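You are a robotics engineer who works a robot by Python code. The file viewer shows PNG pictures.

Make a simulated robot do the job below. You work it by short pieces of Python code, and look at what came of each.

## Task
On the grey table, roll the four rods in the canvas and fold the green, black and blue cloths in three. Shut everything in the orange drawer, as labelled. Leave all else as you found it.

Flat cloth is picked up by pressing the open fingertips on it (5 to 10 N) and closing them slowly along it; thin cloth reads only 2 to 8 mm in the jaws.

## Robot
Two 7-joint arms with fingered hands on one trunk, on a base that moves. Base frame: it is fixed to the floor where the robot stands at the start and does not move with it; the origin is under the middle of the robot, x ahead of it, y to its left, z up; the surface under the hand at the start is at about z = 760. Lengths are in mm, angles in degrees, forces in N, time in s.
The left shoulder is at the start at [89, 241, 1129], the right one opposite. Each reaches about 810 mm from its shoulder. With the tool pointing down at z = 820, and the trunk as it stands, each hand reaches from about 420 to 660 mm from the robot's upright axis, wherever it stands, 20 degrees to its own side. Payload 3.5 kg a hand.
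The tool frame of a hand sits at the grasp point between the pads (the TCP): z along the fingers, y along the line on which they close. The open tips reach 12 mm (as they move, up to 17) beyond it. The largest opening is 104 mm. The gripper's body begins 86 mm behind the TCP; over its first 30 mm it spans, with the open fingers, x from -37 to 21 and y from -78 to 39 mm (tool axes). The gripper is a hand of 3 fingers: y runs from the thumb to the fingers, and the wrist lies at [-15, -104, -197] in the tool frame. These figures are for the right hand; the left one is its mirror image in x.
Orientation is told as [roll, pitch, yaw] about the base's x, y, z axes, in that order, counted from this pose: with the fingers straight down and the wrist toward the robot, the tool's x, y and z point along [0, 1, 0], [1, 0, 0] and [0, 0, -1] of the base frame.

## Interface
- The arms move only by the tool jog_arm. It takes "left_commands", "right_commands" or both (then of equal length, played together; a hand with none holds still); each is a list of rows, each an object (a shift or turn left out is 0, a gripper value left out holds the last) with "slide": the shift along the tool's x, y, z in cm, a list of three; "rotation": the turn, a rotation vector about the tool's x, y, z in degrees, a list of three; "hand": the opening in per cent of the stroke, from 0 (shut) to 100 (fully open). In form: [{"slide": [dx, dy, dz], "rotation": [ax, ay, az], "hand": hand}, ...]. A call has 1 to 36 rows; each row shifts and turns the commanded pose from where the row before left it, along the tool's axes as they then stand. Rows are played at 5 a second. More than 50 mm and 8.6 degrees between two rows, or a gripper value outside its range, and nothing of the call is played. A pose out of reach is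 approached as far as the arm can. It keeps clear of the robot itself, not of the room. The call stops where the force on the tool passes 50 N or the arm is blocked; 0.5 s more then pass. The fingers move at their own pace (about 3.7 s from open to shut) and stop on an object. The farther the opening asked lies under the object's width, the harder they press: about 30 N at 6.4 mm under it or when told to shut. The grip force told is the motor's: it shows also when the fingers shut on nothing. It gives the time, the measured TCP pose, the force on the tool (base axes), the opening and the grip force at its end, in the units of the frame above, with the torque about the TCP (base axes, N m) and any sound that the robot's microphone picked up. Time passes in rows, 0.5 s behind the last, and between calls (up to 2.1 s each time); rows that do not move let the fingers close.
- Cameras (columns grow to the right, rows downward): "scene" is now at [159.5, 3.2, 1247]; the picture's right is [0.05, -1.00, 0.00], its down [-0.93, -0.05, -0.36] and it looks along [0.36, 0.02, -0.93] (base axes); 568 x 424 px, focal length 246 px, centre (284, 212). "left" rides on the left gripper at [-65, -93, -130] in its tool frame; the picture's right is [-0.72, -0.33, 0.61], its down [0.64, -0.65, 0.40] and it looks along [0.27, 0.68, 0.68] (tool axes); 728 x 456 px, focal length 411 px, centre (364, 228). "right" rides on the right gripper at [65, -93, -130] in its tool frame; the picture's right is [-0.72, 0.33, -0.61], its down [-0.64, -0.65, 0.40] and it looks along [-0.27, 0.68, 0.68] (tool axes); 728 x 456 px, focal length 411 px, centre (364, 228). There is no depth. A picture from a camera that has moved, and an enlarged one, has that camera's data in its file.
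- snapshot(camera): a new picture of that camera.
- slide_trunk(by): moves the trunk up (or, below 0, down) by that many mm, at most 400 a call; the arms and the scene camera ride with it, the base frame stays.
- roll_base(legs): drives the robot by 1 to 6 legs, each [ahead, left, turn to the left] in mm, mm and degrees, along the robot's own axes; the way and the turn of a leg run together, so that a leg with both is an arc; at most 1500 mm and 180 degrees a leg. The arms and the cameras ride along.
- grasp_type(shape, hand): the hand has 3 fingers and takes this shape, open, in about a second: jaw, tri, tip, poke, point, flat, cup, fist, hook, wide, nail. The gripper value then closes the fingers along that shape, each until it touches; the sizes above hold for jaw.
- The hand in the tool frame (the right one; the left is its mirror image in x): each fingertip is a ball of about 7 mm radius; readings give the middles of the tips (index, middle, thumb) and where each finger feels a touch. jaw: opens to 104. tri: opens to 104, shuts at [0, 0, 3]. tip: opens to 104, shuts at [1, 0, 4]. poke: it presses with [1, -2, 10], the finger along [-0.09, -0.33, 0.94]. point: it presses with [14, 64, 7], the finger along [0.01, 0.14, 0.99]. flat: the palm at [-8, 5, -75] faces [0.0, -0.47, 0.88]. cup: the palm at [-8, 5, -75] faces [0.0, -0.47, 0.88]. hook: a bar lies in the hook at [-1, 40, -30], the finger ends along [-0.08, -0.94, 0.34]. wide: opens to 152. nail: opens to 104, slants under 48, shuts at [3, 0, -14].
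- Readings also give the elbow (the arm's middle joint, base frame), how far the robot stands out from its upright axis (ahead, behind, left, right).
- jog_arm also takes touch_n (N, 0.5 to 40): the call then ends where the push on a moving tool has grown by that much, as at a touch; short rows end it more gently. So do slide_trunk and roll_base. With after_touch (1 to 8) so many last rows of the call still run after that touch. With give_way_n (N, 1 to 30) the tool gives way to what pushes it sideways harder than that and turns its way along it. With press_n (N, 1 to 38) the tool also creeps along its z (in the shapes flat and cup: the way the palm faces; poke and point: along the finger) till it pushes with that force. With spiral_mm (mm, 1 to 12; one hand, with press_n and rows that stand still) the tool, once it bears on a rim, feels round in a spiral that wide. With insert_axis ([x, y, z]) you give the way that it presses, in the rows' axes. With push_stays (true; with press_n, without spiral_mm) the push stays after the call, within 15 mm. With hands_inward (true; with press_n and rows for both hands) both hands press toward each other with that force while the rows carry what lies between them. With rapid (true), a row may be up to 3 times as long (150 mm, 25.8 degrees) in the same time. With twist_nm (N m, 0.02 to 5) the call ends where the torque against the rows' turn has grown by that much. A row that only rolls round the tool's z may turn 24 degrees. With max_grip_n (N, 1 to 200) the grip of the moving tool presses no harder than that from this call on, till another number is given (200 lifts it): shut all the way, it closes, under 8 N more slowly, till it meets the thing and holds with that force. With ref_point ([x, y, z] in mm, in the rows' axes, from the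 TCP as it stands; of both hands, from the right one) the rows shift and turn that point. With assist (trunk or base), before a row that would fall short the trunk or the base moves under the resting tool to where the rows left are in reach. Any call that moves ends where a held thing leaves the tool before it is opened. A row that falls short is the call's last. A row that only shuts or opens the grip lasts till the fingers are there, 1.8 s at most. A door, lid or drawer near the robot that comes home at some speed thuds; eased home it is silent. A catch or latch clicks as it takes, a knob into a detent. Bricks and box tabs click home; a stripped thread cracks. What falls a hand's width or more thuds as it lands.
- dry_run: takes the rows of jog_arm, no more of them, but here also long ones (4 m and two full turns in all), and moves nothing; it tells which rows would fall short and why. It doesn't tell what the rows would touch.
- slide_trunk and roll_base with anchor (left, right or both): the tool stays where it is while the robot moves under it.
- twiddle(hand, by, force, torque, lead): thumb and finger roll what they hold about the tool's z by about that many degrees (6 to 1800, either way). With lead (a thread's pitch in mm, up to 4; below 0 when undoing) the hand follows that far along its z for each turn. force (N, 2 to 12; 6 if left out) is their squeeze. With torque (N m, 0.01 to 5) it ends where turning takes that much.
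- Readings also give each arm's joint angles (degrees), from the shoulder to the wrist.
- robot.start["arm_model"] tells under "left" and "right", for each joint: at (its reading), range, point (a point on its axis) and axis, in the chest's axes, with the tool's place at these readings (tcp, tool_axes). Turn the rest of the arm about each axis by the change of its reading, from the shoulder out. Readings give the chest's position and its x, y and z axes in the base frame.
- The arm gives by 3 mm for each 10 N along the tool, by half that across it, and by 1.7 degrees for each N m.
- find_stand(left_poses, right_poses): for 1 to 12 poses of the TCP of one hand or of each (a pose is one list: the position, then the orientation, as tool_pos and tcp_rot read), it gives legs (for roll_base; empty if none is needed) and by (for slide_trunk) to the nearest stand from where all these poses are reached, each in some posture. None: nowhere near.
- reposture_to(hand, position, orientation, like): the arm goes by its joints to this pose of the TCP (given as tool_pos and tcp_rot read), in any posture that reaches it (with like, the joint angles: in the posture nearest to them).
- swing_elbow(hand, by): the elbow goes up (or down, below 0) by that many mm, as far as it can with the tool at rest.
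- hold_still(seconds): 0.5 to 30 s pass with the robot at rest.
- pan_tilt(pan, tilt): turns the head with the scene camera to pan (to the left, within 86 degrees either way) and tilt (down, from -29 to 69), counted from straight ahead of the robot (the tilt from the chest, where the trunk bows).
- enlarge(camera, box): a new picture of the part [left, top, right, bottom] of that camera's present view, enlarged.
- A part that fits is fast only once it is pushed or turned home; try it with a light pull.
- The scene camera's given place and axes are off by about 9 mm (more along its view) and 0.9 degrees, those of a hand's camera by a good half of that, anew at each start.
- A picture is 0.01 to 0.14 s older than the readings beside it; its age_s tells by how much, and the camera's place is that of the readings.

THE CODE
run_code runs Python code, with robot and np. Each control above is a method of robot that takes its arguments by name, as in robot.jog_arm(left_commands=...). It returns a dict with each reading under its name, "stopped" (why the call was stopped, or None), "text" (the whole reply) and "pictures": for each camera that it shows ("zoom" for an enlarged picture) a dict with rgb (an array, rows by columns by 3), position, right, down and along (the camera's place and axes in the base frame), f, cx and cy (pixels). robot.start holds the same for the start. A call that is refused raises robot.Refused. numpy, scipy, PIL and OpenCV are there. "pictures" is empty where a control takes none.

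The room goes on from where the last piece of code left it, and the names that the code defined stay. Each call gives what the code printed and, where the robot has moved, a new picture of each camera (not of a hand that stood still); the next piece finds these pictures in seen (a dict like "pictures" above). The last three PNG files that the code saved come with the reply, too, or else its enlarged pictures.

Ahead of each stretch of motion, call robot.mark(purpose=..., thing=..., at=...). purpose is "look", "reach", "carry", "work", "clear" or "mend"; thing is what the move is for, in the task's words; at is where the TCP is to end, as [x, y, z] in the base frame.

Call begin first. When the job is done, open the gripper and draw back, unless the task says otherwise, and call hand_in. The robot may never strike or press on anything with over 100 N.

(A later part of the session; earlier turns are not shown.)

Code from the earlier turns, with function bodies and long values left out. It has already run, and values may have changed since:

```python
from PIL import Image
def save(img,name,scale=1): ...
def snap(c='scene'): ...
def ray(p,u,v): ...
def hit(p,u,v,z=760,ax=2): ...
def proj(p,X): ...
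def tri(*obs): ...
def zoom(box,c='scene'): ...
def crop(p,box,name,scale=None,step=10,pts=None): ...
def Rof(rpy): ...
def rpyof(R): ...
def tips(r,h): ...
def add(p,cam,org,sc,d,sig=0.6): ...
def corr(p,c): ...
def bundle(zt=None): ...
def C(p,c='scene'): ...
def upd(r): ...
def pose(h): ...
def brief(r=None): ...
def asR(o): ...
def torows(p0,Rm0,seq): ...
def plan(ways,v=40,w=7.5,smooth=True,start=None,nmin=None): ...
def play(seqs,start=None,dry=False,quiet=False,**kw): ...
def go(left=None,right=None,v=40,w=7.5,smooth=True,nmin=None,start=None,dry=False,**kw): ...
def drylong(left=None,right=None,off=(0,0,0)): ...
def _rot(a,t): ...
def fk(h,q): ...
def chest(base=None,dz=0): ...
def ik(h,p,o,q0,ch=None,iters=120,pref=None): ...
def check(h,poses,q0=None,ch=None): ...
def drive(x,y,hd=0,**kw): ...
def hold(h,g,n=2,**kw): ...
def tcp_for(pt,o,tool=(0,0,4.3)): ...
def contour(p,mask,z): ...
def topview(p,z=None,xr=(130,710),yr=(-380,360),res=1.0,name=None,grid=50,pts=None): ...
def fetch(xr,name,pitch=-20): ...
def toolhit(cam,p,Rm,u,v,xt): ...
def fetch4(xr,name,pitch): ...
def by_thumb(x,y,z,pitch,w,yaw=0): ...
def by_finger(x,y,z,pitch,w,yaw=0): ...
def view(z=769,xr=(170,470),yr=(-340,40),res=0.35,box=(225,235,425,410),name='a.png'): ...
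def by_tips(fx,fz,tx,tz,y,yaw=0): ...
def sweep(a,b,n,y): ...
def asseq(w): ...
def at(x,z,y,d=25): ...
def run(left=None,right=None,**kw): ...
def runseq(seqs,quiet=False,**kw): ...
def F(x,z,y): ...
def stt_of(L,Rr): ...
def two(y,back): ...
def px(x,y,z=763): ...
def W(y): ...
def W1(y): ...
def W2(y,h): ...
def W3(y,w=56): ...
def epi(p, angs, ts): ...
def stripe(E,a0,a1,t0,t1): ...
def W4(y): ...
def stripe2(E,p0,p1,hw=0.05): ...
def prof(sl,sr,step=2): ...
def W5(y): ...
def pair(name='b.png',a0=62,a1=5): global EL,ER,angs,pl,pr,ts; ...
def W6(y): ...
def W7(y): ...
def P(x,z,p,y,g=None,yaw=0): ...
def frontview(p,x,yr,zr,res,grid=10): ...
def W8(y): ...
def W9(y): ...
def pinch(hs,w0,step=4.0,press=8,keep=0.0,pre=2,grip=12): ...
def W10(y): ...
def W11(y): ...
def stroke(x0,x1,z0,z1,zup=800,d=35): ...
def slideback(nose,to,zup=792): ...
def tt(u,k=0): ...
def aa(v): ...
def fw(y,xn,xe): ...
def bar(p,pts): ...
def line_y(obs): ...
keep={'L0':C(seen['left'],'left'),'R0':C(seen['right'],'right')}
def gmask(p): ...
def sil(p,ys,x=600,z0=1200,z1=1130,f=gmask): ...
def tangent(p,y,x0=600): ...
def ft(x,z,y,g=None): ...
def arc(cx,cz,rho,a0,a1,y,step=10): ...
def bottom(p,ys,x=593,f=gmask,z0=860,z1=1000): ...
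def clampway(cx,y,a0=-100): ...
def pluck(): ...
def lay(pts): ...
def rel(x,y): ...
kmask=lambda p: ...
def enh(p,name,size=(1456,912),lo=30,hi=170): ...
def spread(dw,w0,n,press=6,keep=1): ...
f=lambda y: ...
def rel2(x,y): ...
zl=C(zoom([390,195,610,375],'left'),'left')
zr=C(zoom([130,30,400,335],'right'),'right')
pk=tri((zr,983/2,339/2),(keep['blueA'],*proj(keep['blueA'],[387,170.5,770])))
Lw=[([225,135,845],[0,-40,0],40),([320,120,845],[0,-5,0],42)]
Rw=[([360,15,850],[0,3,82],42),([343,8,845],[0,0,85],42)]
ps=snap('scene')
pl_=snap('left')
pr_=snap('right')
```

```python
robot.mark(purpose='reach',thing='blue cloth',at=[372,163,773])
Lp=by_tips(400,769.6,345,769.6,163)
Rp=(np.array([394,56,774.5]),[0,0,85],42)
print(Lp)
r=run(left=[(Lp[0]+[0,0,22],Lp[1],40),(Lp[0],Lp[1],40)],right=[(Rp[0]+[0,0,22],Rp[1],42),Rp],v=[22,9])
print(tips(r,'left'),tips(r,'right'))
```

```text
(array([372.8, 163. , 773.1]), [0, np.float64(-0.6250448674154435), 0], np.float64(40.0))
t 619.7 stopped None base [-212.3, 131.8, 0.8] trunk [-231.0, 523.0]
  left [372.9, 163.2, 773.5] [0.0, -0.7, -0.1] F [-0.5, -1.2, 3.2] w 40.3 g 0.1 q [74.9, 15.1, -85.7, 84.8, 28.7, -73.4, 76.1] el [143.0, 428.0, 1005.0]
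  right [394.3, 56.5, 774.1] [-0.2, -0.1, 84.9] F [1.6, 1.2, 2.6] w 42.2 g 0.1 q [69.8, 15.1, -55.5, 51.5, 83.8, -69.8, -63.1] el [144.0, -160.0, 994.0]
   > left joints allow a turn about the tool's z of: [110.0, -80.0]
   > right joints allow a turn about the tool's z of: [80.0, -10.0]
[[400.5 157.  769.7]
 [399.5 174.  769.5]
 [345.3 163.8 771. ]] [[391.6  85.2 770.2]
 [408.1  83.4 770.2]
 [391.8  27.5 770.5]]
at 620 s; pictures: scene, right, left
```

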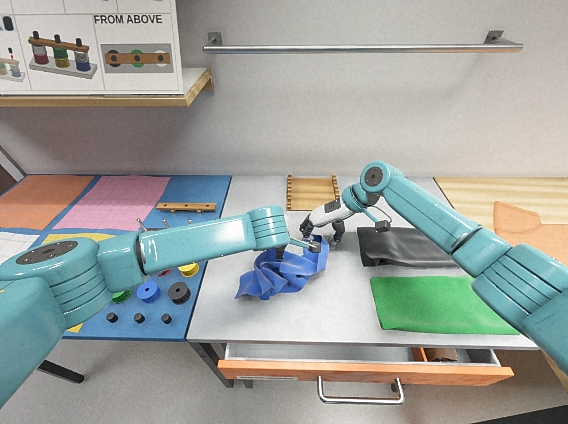

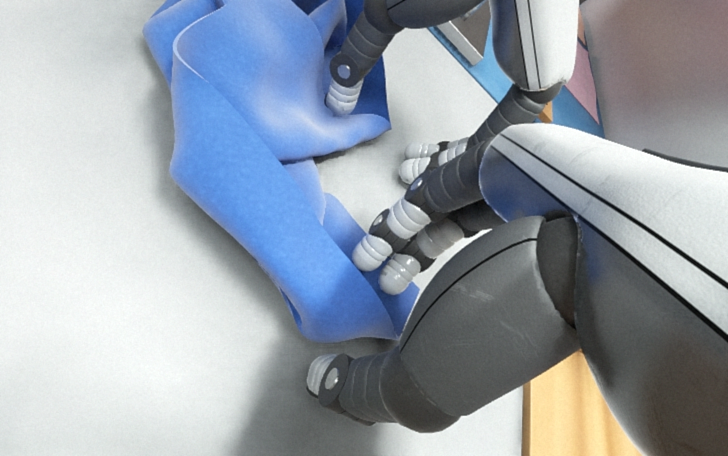

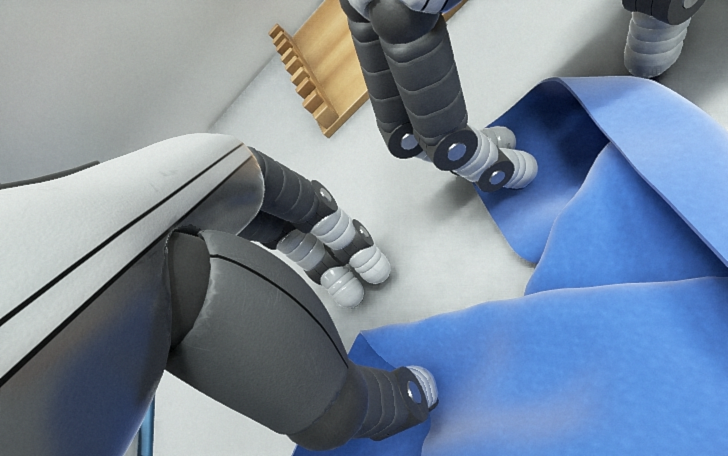

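```python
rows=[{'hand':float(42*(1-k/7)/104*100),'slide':[0,-0.06,0]} for k in range(1,8)]+[{},{}]
r=upd(robot.jog_arm(right_commands=rows,max_grip_n=12));brief()
r=pinch(['left'],40,step=4,press=7,keep=0,pre=1,grip=12);brief()
print(tips(r,'left'),tips(r,'right'))
pl_=snap('left');pr_=snap('right')
Image.fromarray(pl_['rgb']).resize((1456,912),Image.BICUBIC).save('b.png')
Image.fromarray(pr_['rgb']).resize((1456,912),Image.BICUBIC).save('c.png')
```

```text
t 624.4 stopped None base [-212.3, 131.8, 0.8] trunk [-231.0, 523.0]
  left [372.8, 163.1, 773.3] [0.0, -0.7, -0.1] F [-0.1, -1.2, 2.8] w 40.5 g 0.0 q [74.9, 15.1, -85.7, 84.8, 28.7, -73.4, 76.0] el [143.0, 428.0, 1005.0]
  right [393.7, 53.3, 774.5] [-0.2, 0.0, 84.9] F [0.8, 0.9, 2.7] w 8.6 g 12.5 q [69.6, 15.6, -55.3, 52.1, 83.9, -70.0, -63.0] el [143.0, -163.0, 993.0]
   > left_mean force: [-0.43, -1.04, 3.0]
   > right_mean force: [1.29, 1.32, 2.26]
   > right joints allow a turn about the tool's z of: [90.0, -20.0]
t 628.2 stopped None base [-212.3, 131.8, 0.8] trunk [-231.0, 523.0]
  left [373.0, 162.3, 770.8] [-0.2, -0.9, -0.2] F [-1.2, -0.9, 7.6] w 8.9 g 11.5 q [74.6, 14.9, -85.7, 84.4, 28.2, -72.9, 76.2] el [142.0, 427.0, 1003.0]
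  right [393.3, 52.8, 774.8] [-0.2, -0.1, 84.9] F [1.7, 0.9, 2.8] w 8.6 g 12.0 q [69.6, 15.7, -55.3, 52.2, 83.9, -70.0, -63.0] el [143.0, -163.0, 993.0]
   > left_mean force: [-0.96, -0.97, 6.1]
   > left_touch: [[-9.2, 9.4, 10.9], -, -]
   > right_mean force: [1.44, 0.99, 2.44]
   > left joints allow a turn about the tool's z of: [100.0, -80.0]
[[381.9 157.6 769.4]
 [380.3 173.1 767.8]
 [368.1 161.3 770.8]] [[387.8  60.8 771.4]
 [404.8  61.6 771.5]
 [392.4  46.6 773.6]]
at 628 s; pictures: scene, right, left, b.png, c.png
```

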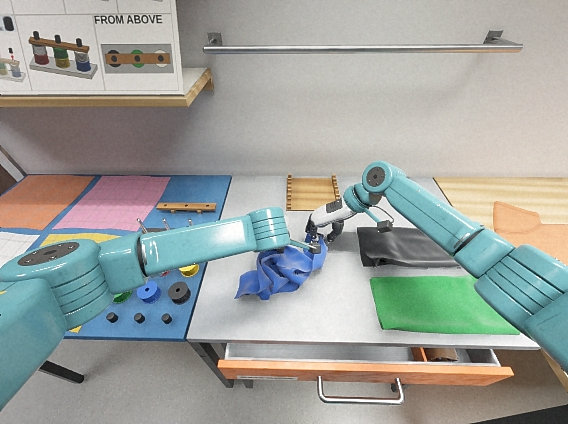

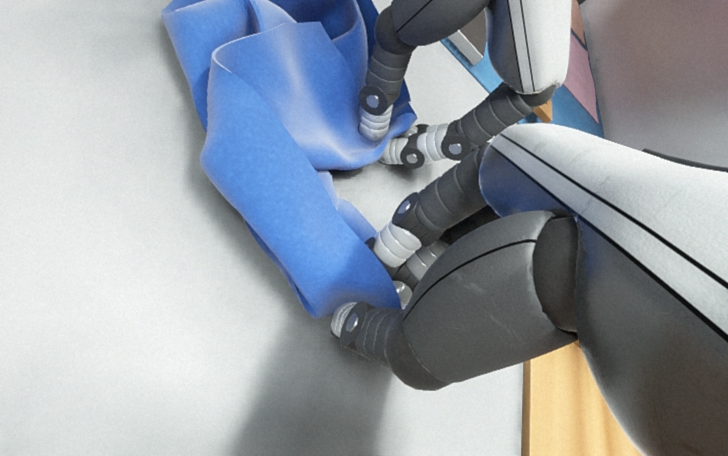

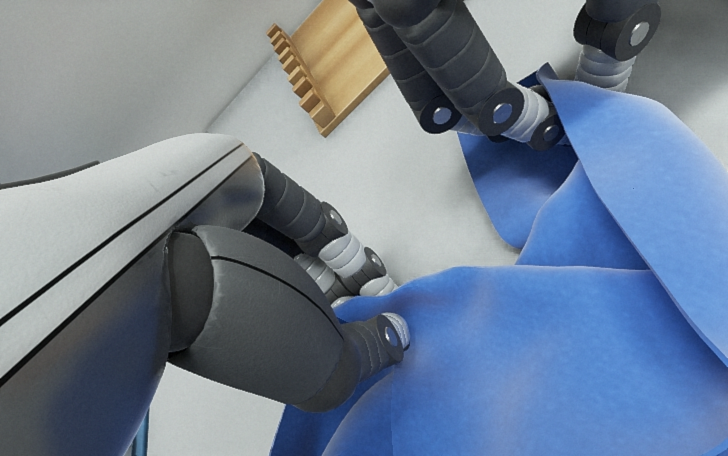

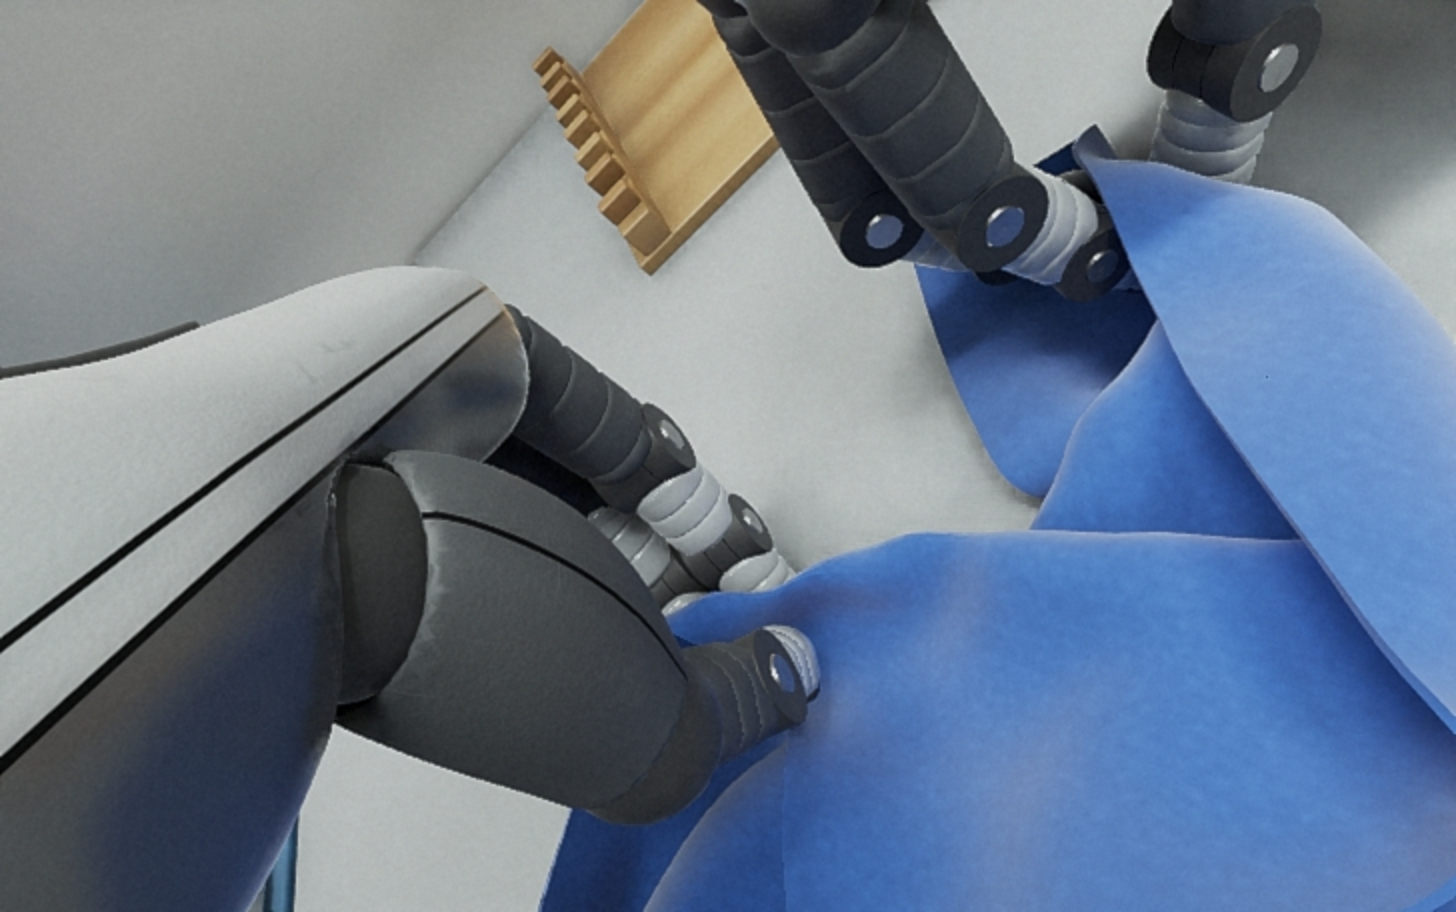

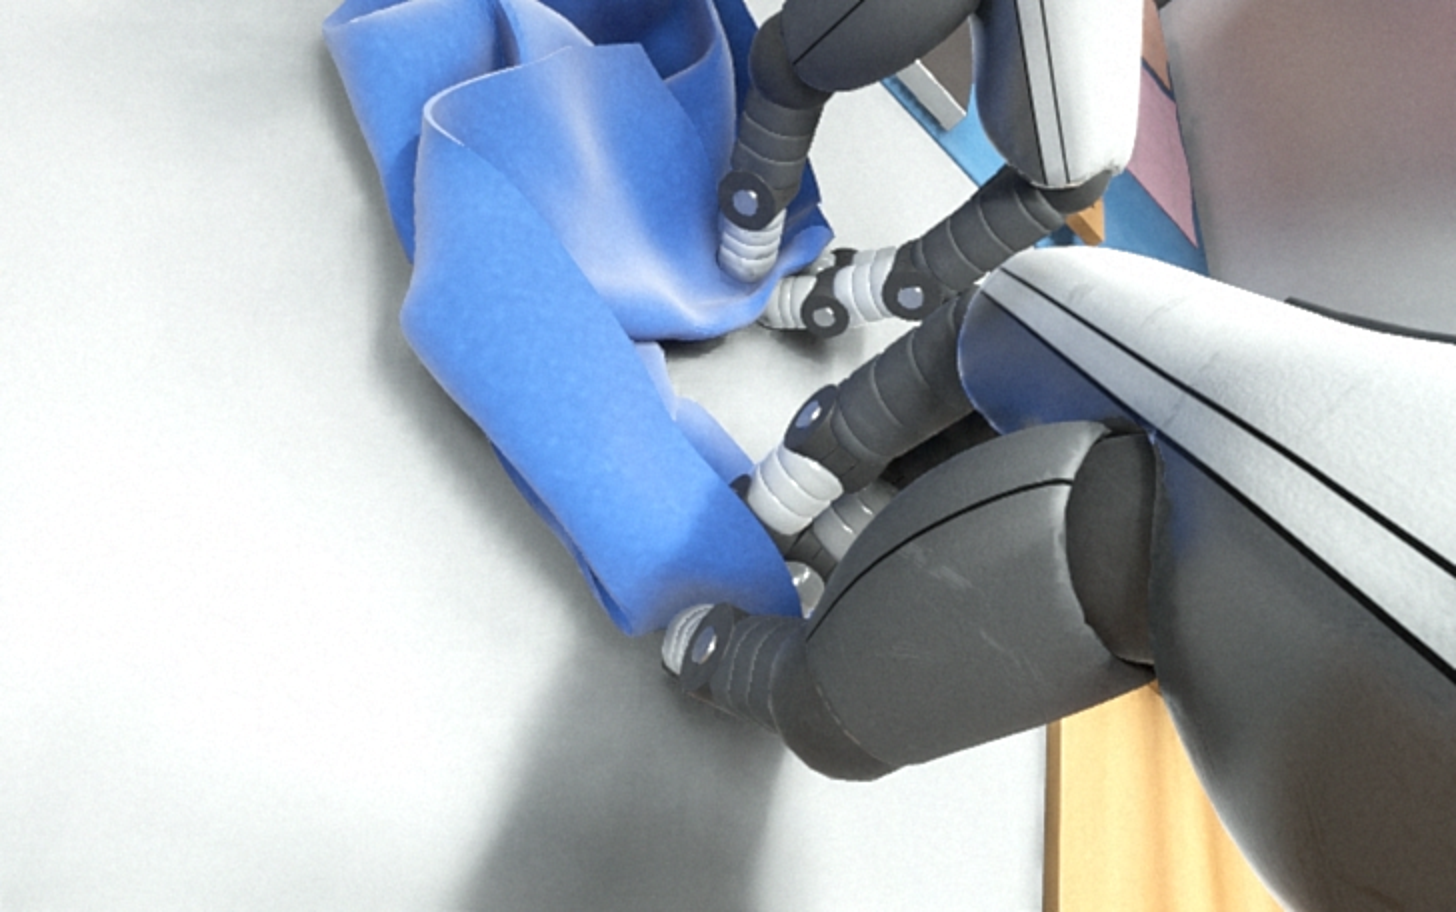

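```python
L=[([373,163,790],[0,0,0],None),([378,200,860],[0,-4,0],None),([410,255,960],[0,-12,0],None),([455,276,1058],[0,-22,0],None)]
R=[([393,53,795],[0,0,82],None),([392,56,890],[0,-4,50],None),([415,78,1020],[0,-12,15],None),([455,90,1130],[0,-22,0],None)]
go(left=L,right=R,v=[8,18,26,22],dry=True)
check('left',[(p,o) for p,o,g in L]+[([480,276,1040],[0,-22,0]),([400,276,930],[0,-10,0]),([300,276,830],[0,0,0]),([250,276,785],[0,10,0])])
check('right',[(p,o) for p,o,g in R]+[([480,90,1112],[0,-22,0]),([400,90,1000],[0,-10,0]),([300,90,900],[0,0,0]),([250,90,850],[0,10,0])])
```

```text
19 rows: every row is in reach
left fingertips at the last pose, as now bent (base frame): [[464.0, 271.0, 1056.0], [463.0, 287.0, 1055.0], [450.0, 275.0, 1053.0]]
right fingertips at the last pose, as now bent (base frame): [[465.0, 97.0, 1130.0], [467.0, 80.0, 1131.0], [451.0, 92.0, 1127.0]]
l [373 163 790] [0. 0. 0.] q [ 74.  15. -81.  86.  29. -77.  72.] err 0 0 elb [ 141.  427. 1001.] wr [269. 178. 987.]
l [378 200 860] [ 0. -4.  0.] q [ 83.  24. -83.  98.  34. -80.  75.] err 0 0 elb [ 147.  471. 1047.] wr [ 260.  215. 1049.]
l [410 255 960] [  0. -12.   0.] q [ 94.  33. -81. 103.  39. -78.  71.] err 0 0 elb [ 139.  517. 1104.] wr [ 267.  270. 1131.]
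l [ 455  276 1058] [  0. -22.   0.] q [100.  34. -77.  98.  39. -75.  65.] err 0 0 elb [ 138.  521. 1138.] wr [ 284.  291. 1202.]
l [ 480  276 1040] [  0. -22.   0.] q [ 96.  31. -74.  92.  36. -72.  61.] err 0 0 elb [ 145.  508. 1120.] wr [ 309.  291. 1184.]
l [400 276 930] [  0. -10.   0.] q [ 89.  37. -80. 105.  38. -77.  69.] err 0 0 elb [ 126.  534. 1084.] wr [ 263.  291. 1106.]
l [300 276 830] [0. 0. 0.] q [ 77.  41. -83. 118.  34. -81.  78.] err 0 0 elb [  97.  553. 1036.] wr [ 196.  291. 1027.]
l [250 276 785] [ 0. 10.  0.] q [ 73.  41. -85. 119.  39. -82.  79.] err 0 0 elb [  89.  554. 1021.] wr [181. 291. 997.]
r [393  53 795] [ 0.  0. 82.] q [ 71.  19. -59.  58.  86. -69. -56.] err 0 0 elb [ 143. -178. 1003.] wr [393. -53. 992.]
r [392  56 890] [ 0. -4. 50.] q [ 76.  31. -63.  88.  68. -61.   1.] err 0 0 elb [ 133. -239. 1033.] wr [ 328.  -44. 1080.]
r [ 415   78 1020] [  0. -12.  15.] q [ 99.  28. -77.  97.  50. -74.  56.] err 0 0 elb [ 161. -219. 1131.] wr [ 281.   26. 1191.]
r [ 455   90 1130] [  0. -22.   0.] q [114.  18. -82.  85.  47. -80.  69.] err 0 0 elb [ 167. -170. 1206.] wr [ 284.   75. 1274.]
r [ 480   90 1112] [  0. -22.   0.] q [110.  16. -80.  80.  43. -77.  65.] err 0 0 elb [ 173. -160. 1187.] wr [ 309.   75. 1256.]
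r [ 400   90 1000] [  0. -10.   0.] q [106.  22. -89.  97.  49. -82.  79.] err 0 0 elb [ 170. -189. 1161.] wr [ 263.   75. 1176.]
r [300  90 900] [0. 0. 0.] q [100.  24. -96. 113.  49. -86.  93.] err 0 0 elb [ 167. -202. 1125.] wr [ 196.   75. 1097.]
r [250  90 850] [ 0. 10.  0.] q [ 95.  24. -97. 115.  54. -85.  95.] err 0 0 elb [ 165. -202. 1099.] wr [ 181.   75. 1062.]
at 628 s; pictures: scene
```

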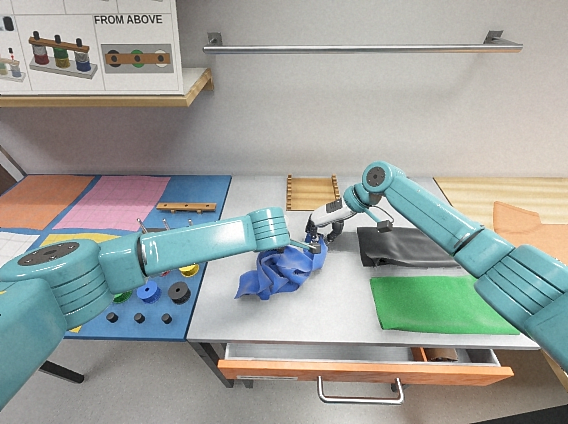

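```python
robot.mark(purpose='work',thing='blue cloth (lift and let it hang open)',at=[455,276,1058])
L=[([373,163,790],[0,0,0],None),([378,200,860],[0,-4,0],None),([410,246,960],[0,-12,0],None)]
R=[([393,53,795],[0,0,82],None),([392,56,890],[0,-4,50],None),([415,78,1020],[0,-12,15],None)]
r=go(left=L,right=R,v=[7,16,20])
```

```text
t 631.8 stopped None base [-212.4, 131.8, 0.8] trunk [-231.0, 523.0]
  left [409.6, 246.0, 957.0] [0.1, -11.5, 0.0] F [-0.5, -1.7, 0.0] w 8.0 g 12.4 q [89.1, 30.7, -75.7, 102.2, 36.7, -81.4, 68.1] el [141.9, 507.0, 1085.0]
  right [416.5, 78.1, 1020.0] [0.0, -11.7, 14.9] F [-0.2, 0.1, -0.2] w 7.8 g 12.1 q [81.9, 19.9, -52.8, 96.7, 36.9, -86.7, 42.5] el [162.0, -186.0, 1056.0]
   > left joints allow a turn about the tool's z of: [130.0, -120.0]
   > right joints allow a turn about the tool's z of: [110.0, -110.0]
at 632 s; pictures: scene, right, left
```

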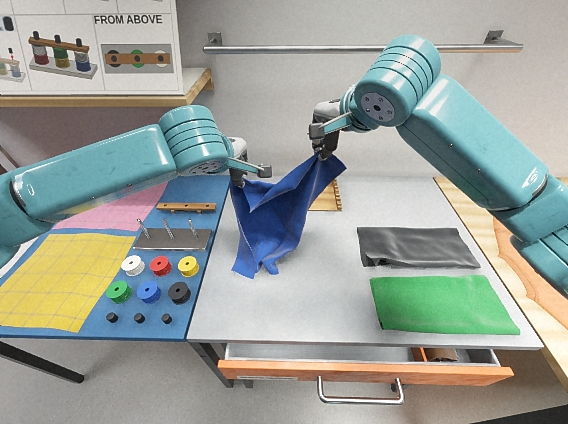

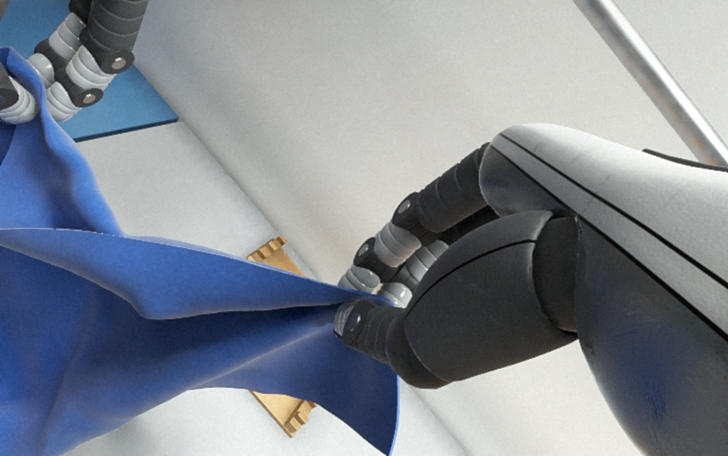

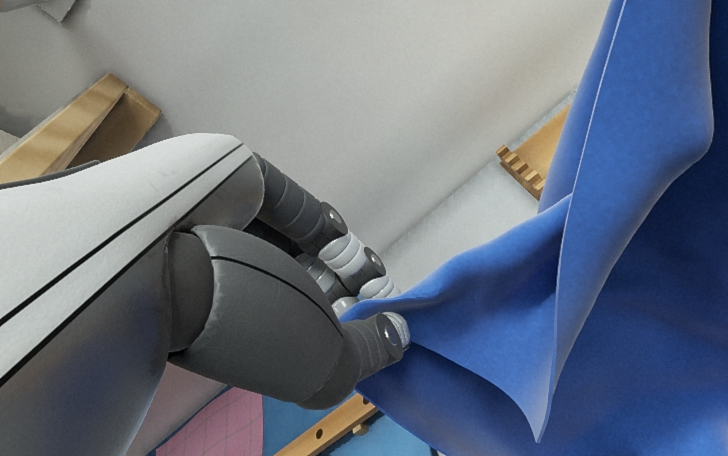

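```python
zs=zoom([200,130,380,290]);Image.fromarray(zs['rgb']).save('a.png');print(zs['rgb'].shape,zs['f'])
```

```text
(424, 568, 3) 651.9
at 633 s; pictures: a.png
```

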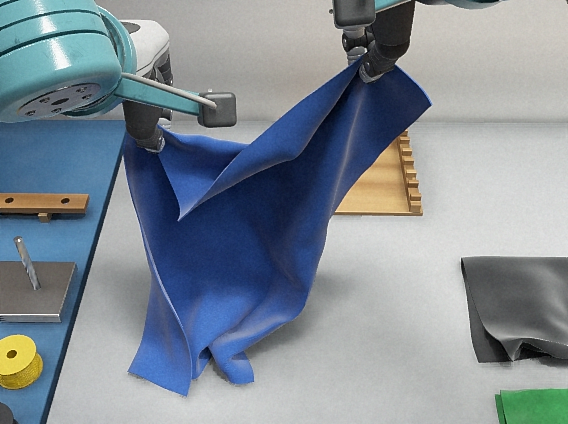

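```python
L=[([458,274,1062],[0,-22,0],None)]
R=[([458,84,1134],[0,-22,0],None)]
r=go(left=L,right=R,v=17)
zs=zoom([190,70,400,290]);Image.fromarray(zs['rgb']).resize((1136,848),Image.BICUBIC).save('a.png')
```

```text
t 634.8 stopped None base [-212.3, 131.8, 0.8] trunk [-231.0, 523.0]
  left [458.0, 274.2, 1062.0] [0.2, -22.2, 0.3] F [-0.9, -0.4, -0.8] w 7.8 g 11.6 q [97.1, 32.1, -71.2, 97.2, 36.6, -78.0, 61.4] el [143.0, 514.0, 1125.0]
  right [458.0, 84.8, 1133.6] [0.1, -22.1, 0.0] F [-0.1, -0.1, -0.4] w 7.4 g 11.8 q [95.7, 11.0, -53.5, 85.1, 26.5, -92.8, 50.8] el [181.0, -139.0, 1123.0]
   > left joints allow a turn about the tool's z of: [110.0, -50.0]
   > right joints allow a turn about the tool's z of: [80.0, -100.0]
at 635 s; pictures: scene, right, left, a.png
```

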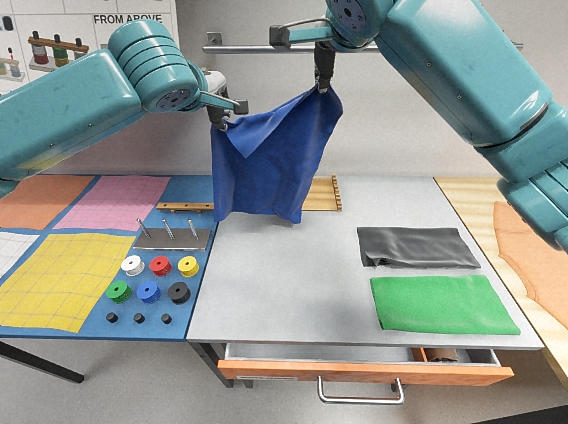

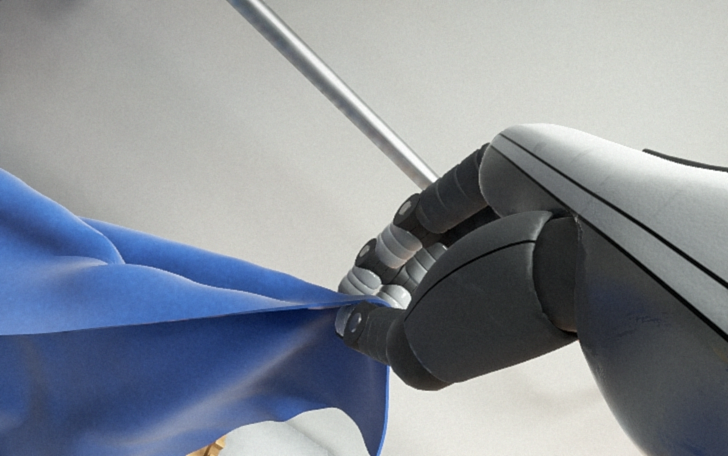

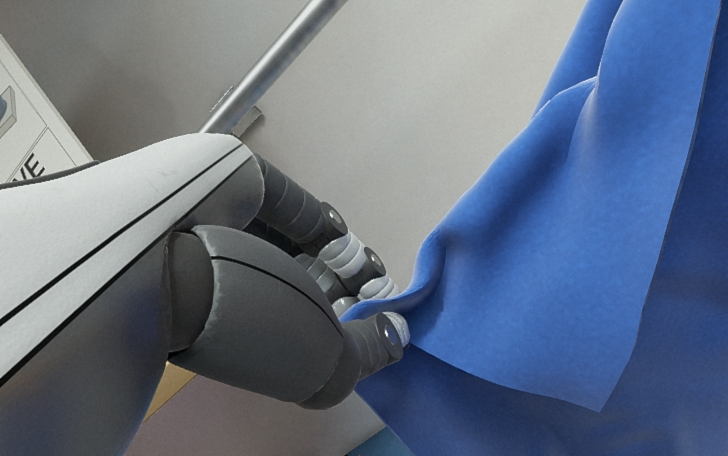

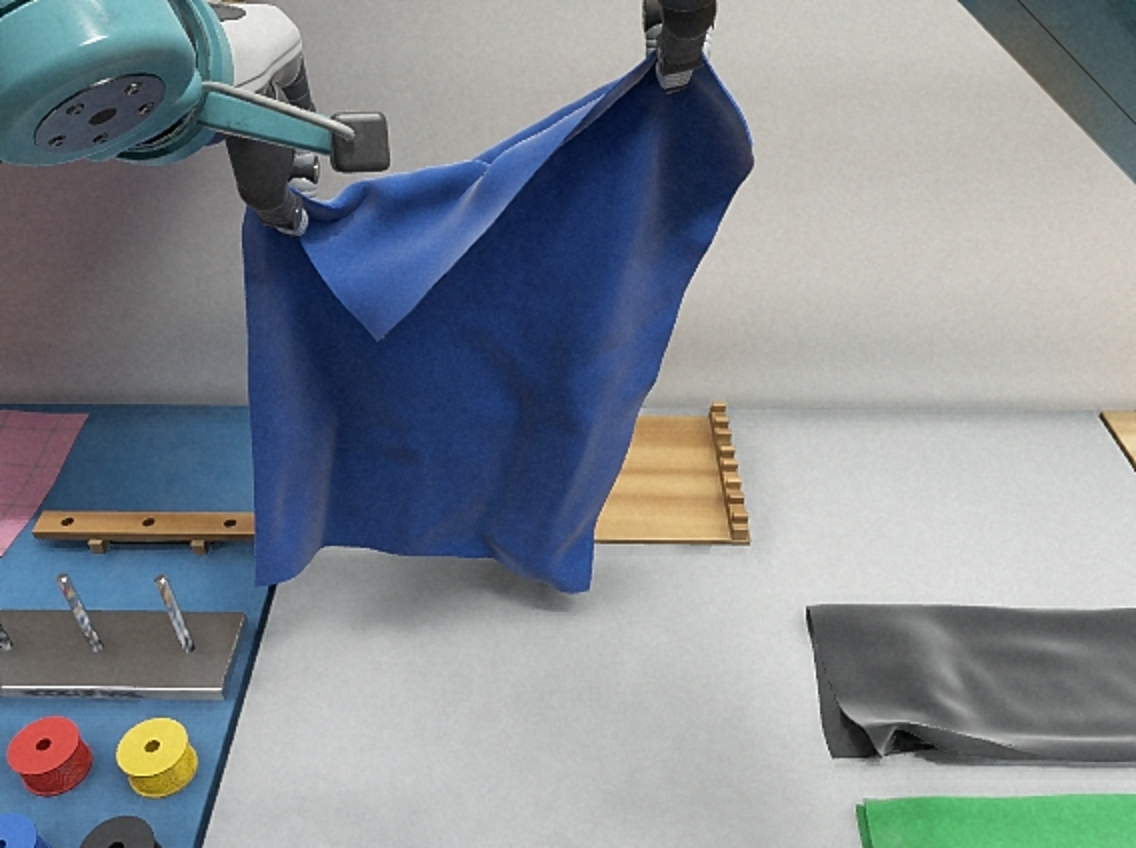

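```python
zs=zoom([190,70,400,290]);p=C(zs);Image.fromarray(zs['rgb']).resize((1136,848),Image.BICUBIC).save('a.png')
for nm,(u,v) in dict(BL=(258,586),m1=(328,546),m2=(420,555),m3=(492,558),BR=(589,590),C3=(752,165),C2=(381,341),re=(655,383)).items():
    print(nm,[np.round(hit(p,u/2,v/2,x,0)) for x in (420,440,460,480)])
pl_=snap('left');pr_=snap('right')
```

```text
BL [array([420., 334., 818.]), array([440., 343., 796.]), array([460., 352., 774.]), array([480., 361., 753.])]
m1 [array([420., 281., 856.]), array([440., 288., 836.]), array([460., 294., 816.]), array([480., 300., 796.])]
m2 [array([420., 223., 848.]), array([440., 226., 828.]), array([460., 230., 808.]), array([480., 234., 788.])]
m3 [array([420., 176., 846.]), array([440., 178., 826.]), array([460., 179., 805.]), array([480., 181., 785.])]
BR [array([420., 112., 816.]), array([440., 111., 795.]), array([460., 110., 773.]), array([480., 108., 751.])]
C3 [array([ 420.,   49., 1102.]), array([ 440.,   45., 1093.]), array([ 460.,   41., 1085.]), array([ 480.,   36., 1076.])]
C2 [array([ 420.,  229., 1009.]), array([440., 233., 996.]), array([460., 237., 983.]), array([480., 241., 970.])]
re [array([420.,  83., 983.]), array([440.,  80., 969.]), array([460.,  77., 955.]), array([480.,  75., 941.])]
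at 637 s; pictures: a.png
```

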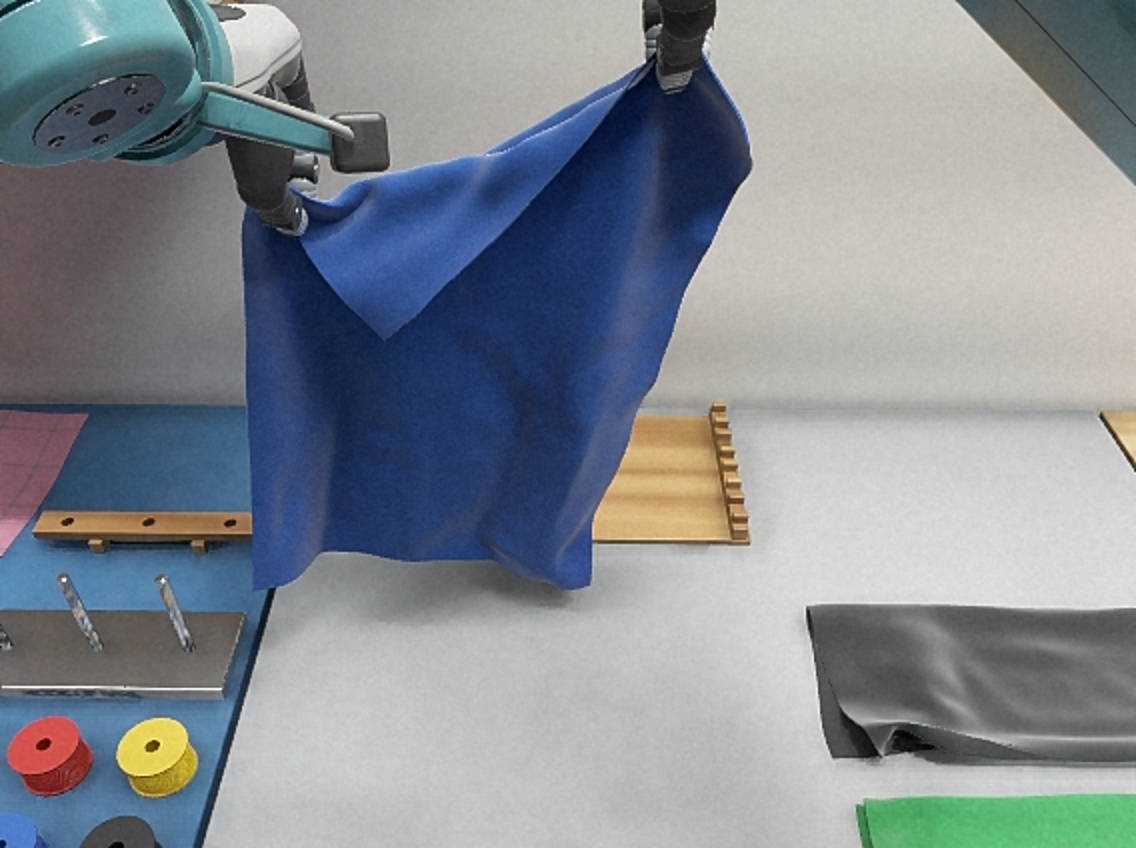

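```python
robot.mark(purpose='work',thing='blue cloth (spread it on the table)',at=[250,268,830])
def LR(x,zr,p,yl=268,yr=91,dz=100): return ([x,yl,zr-dz],[0,p,0],None),([x,yr,zr],[0,p,0],None)
W=[LR(484,1136,-24),LR(484,1130,-24),LR(462,1112,-22),LR(420,1085,-17),LR(385,1052,-13)]
r=go(left=[a for a,b in W],right=[b for a,b in W],v=[10,3,12,15,15])
zs=zoom([190,110,380,290]);Image.fromarray(zs['rgb']).resize((1136,848),Image.BICUBIC).save('a.png')
```

```text
t 640.8 stopped None base [-212.3, 131.8, 0.8] trunk [-231.0, 523.0]
  left [385.0, 267.4, 951.9] [-0.2, -13.1, -0.1] F [0.1, -1.0, 0.6] w 7.8 g 12.0 q [87.6, 37.1, -76.1, 111.3, 34.9, -81.9, 71.1] el [125.0, 536.0, 1080.0]
  right [384.6, 90.1, 1051.8] [0.2, -13.3, 0.2] F [0.7, 0.0, 0.0] w 7.2 g 12.0 q [85.9, 14.0, -54.7, 101.9, 28.8, -104.2, 58.6] el [173.0, -155.0, 1071.0]
   > left joints allow a turn about the tool's z of: [200.0, -120.0]
   > right joints allow a turn about the tool's z of: [110.0, -140.0]
at 641 s; pictures: scene, right, left, a.png
```

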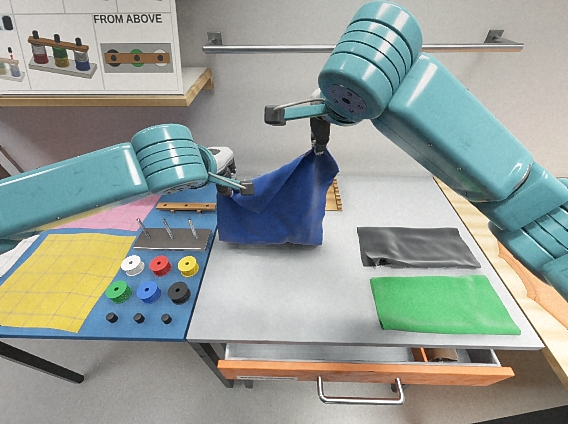

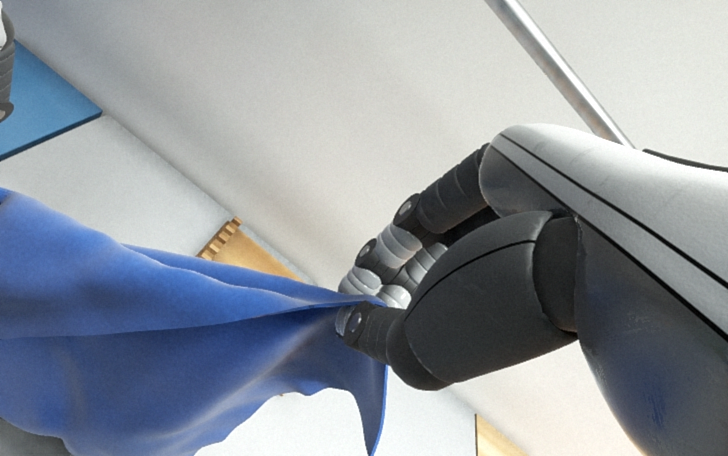

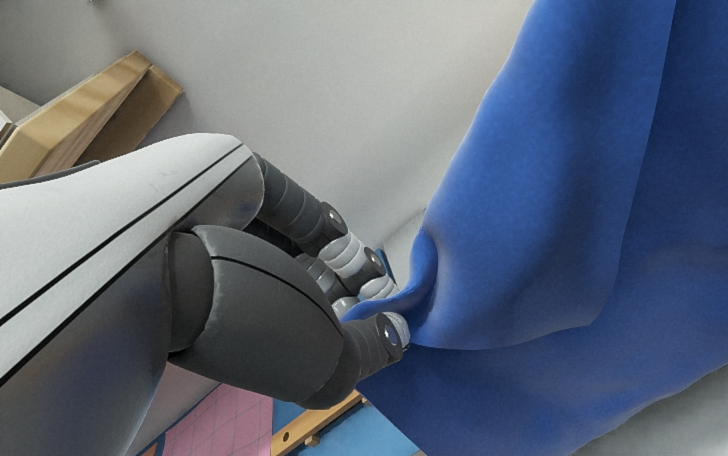

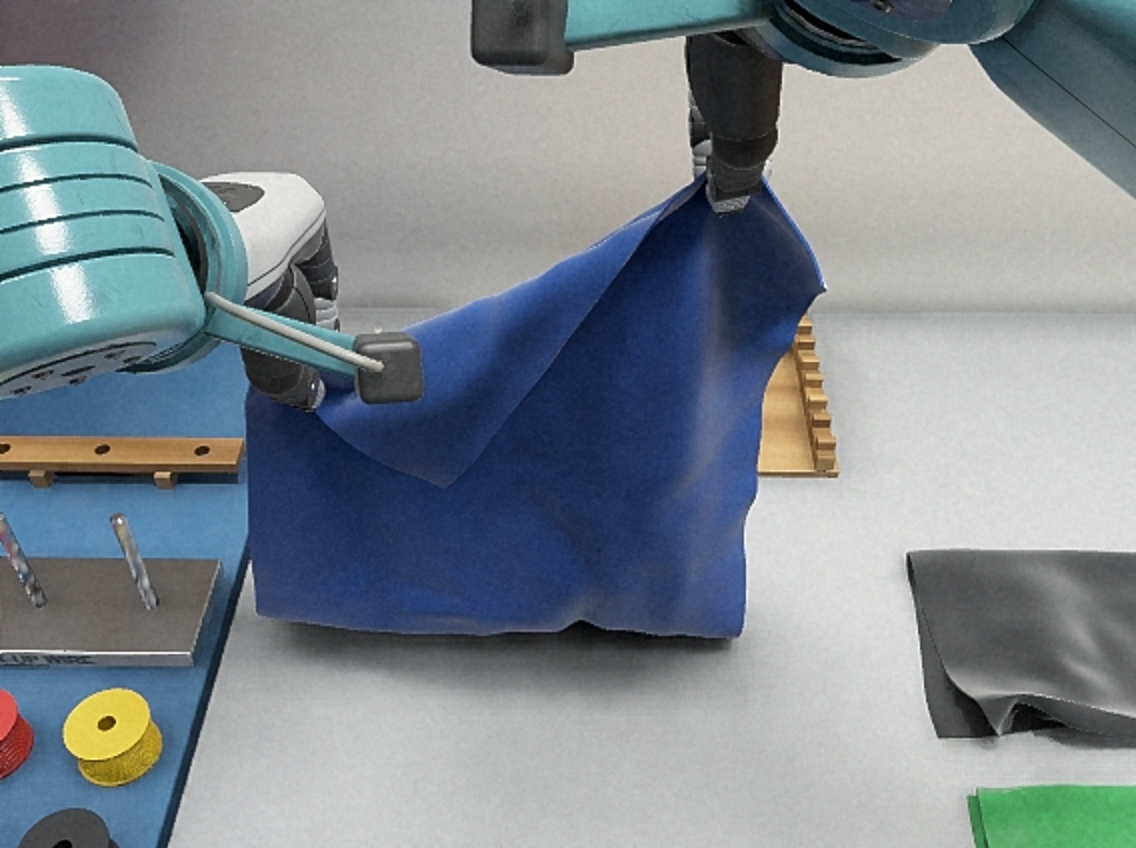

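```python
p=C(zs)
print([np.round(hit(p,u/2,v/2,770)) for u,v in((258,615),(742,637))])
W=[LR(310,985,-5,yl=264,yr=86),LR(240,925,4,yl=262,yr=82,dz=96)]
go(left=[a for a,b in W],right=[b for a,b in W],v=[16,16],dry=True)
r=go(left=[a for a,b in W],right=[b for a,b in W],v=[16,16])
zs=zoom([170,170,370,350]);Image.fromarray(zs['rgb']).resize((1136,848),Image.BICUBIC).save('a.png')
topview(C(zs),z=762,xr=(140,560),yr=(-60,360),res=0.5,name='b.png',grid=20)
```

```text
[array([397., 327., 770.]), array([385.,  56., 770.])]
13 rows: every row is in reach
left fingertips at the last pose, as now bent (base frame): [[248.0, 258.0, 826.0], [247.0, 274.0, 826.0], [235.0, 262.0, 829.0]]
right fingertips at the last pose, as now bent (base frame): [[247.0, 87.0, 922.0], [246.0, 71.0, 924.0], [234.0, 82.0, 925.0]]
t 644.8 stopped None base [-212.3, 131.8, 0.8] trunk [-231.0, 523.0]
  left [239.7, 263.2, 828.7] [-0.1, 3.9, -0.1] F [0.3, -1.7, 0.5] w 7.8 g 12.3 q [73.6, 41.1, -82.3, 127.8, 34.6, -89.9, 82.6] el [93.0, 553.0, 1024.0]
  right [239.1, 81.8, 926.3] [-0.3, 4.4, -0.2] F [0.2, 0.0, 0.4] w 6.5 g 12.0 q [89.9, 25.3, -79.7, 124.4, 51.7, -103.4, 91.6] el [162.0, -208.0, 1084.0]
   > left joints allow a turn about the tool's z of: [240.0, -90.0]
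   > right joints allow a turn about the tool's z of: [90.0, -240.0]
at 645 s; pictures: scene, right, left, a.png, b.png
```

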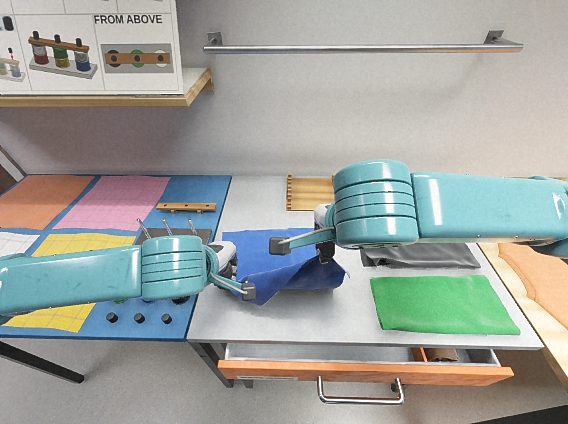

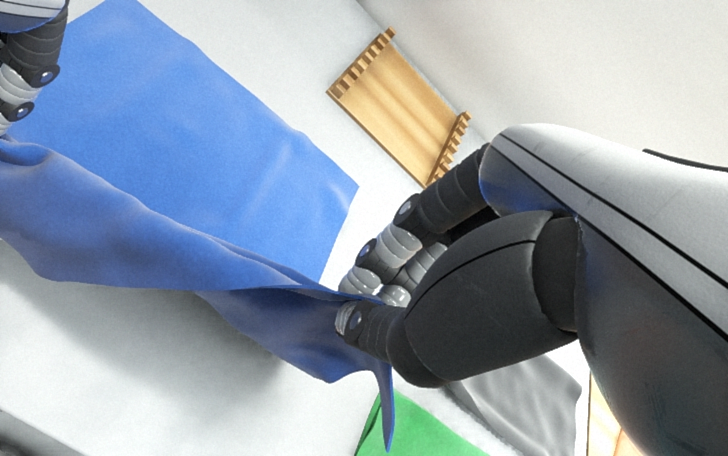

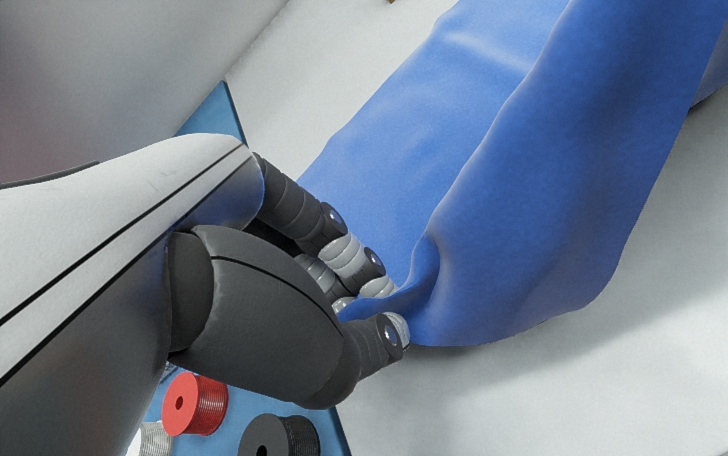

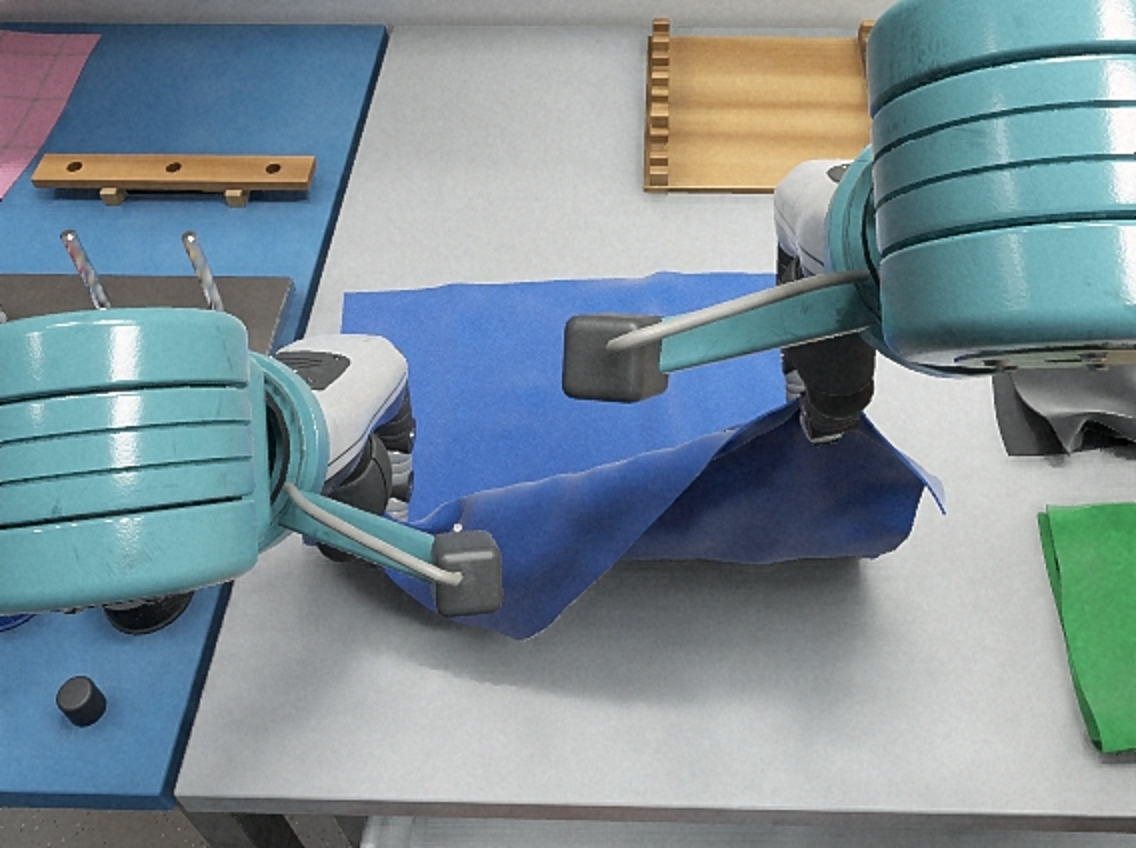

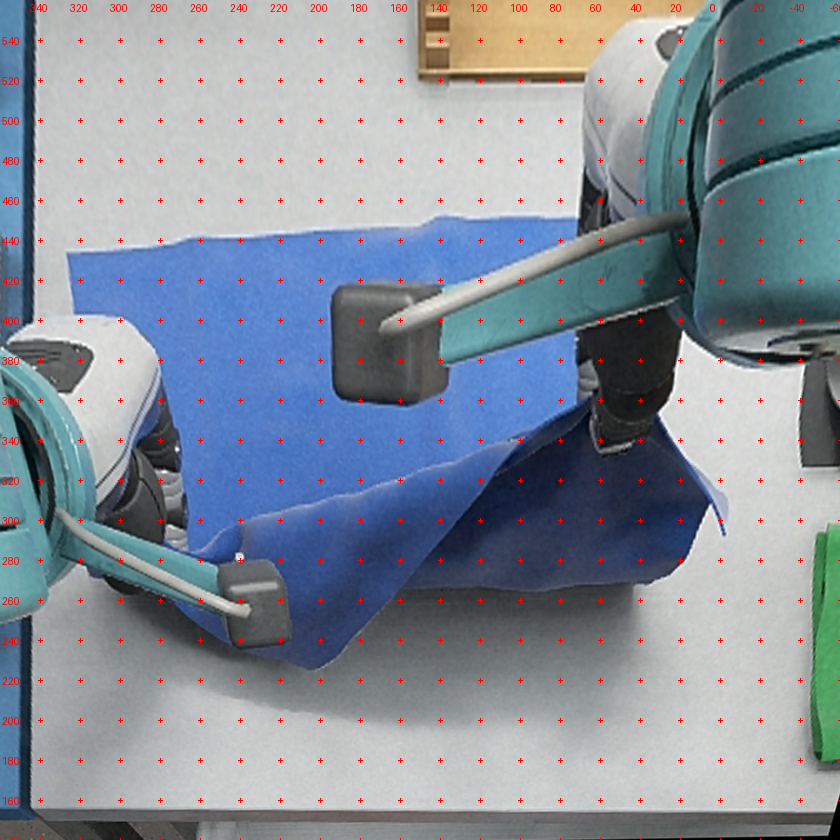

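```python
prc=C(seen['right'],'right')
for uv in ((137,-2),(357,187),(305,137),(200,57),(322,278),(40,92)): print(uv,np.round(hit(prc,*uv,760.5)))
L=[([222,262,803],[0,6,0],None),([218,262,792],[0,6,0],None)]
R=[([214,80,885],[0,8,0],None),([208,76,842],[0,8,0],None)]
go(left=L,right=R,v=[14,14],dry=True)
```

```text
(137, -2) [438. 316. 760.]
(357, 187) [451.  63. 760.]
(305, 137) [453. 136. 760.]
(200, 57) [437. 250. 760.]
(322, 278) [340.  47. 760.]
(40, 92) [314. 288. 760.]
7 rows: every row is in reach
left fingertips at the last pose, as now bent (base frame): [[227.0, 257.0, 789.0], [226.0, 273.0, 789.0], [213.0, 261.0, 793.0]]
right fingertips at the last pose, as now bent (base frame): [[215.0, 81.0, 838.0], [216.0, 65.0, 839.0], [204.0, 76.0, 841.0]]
at 646 s; pictures: scene
```

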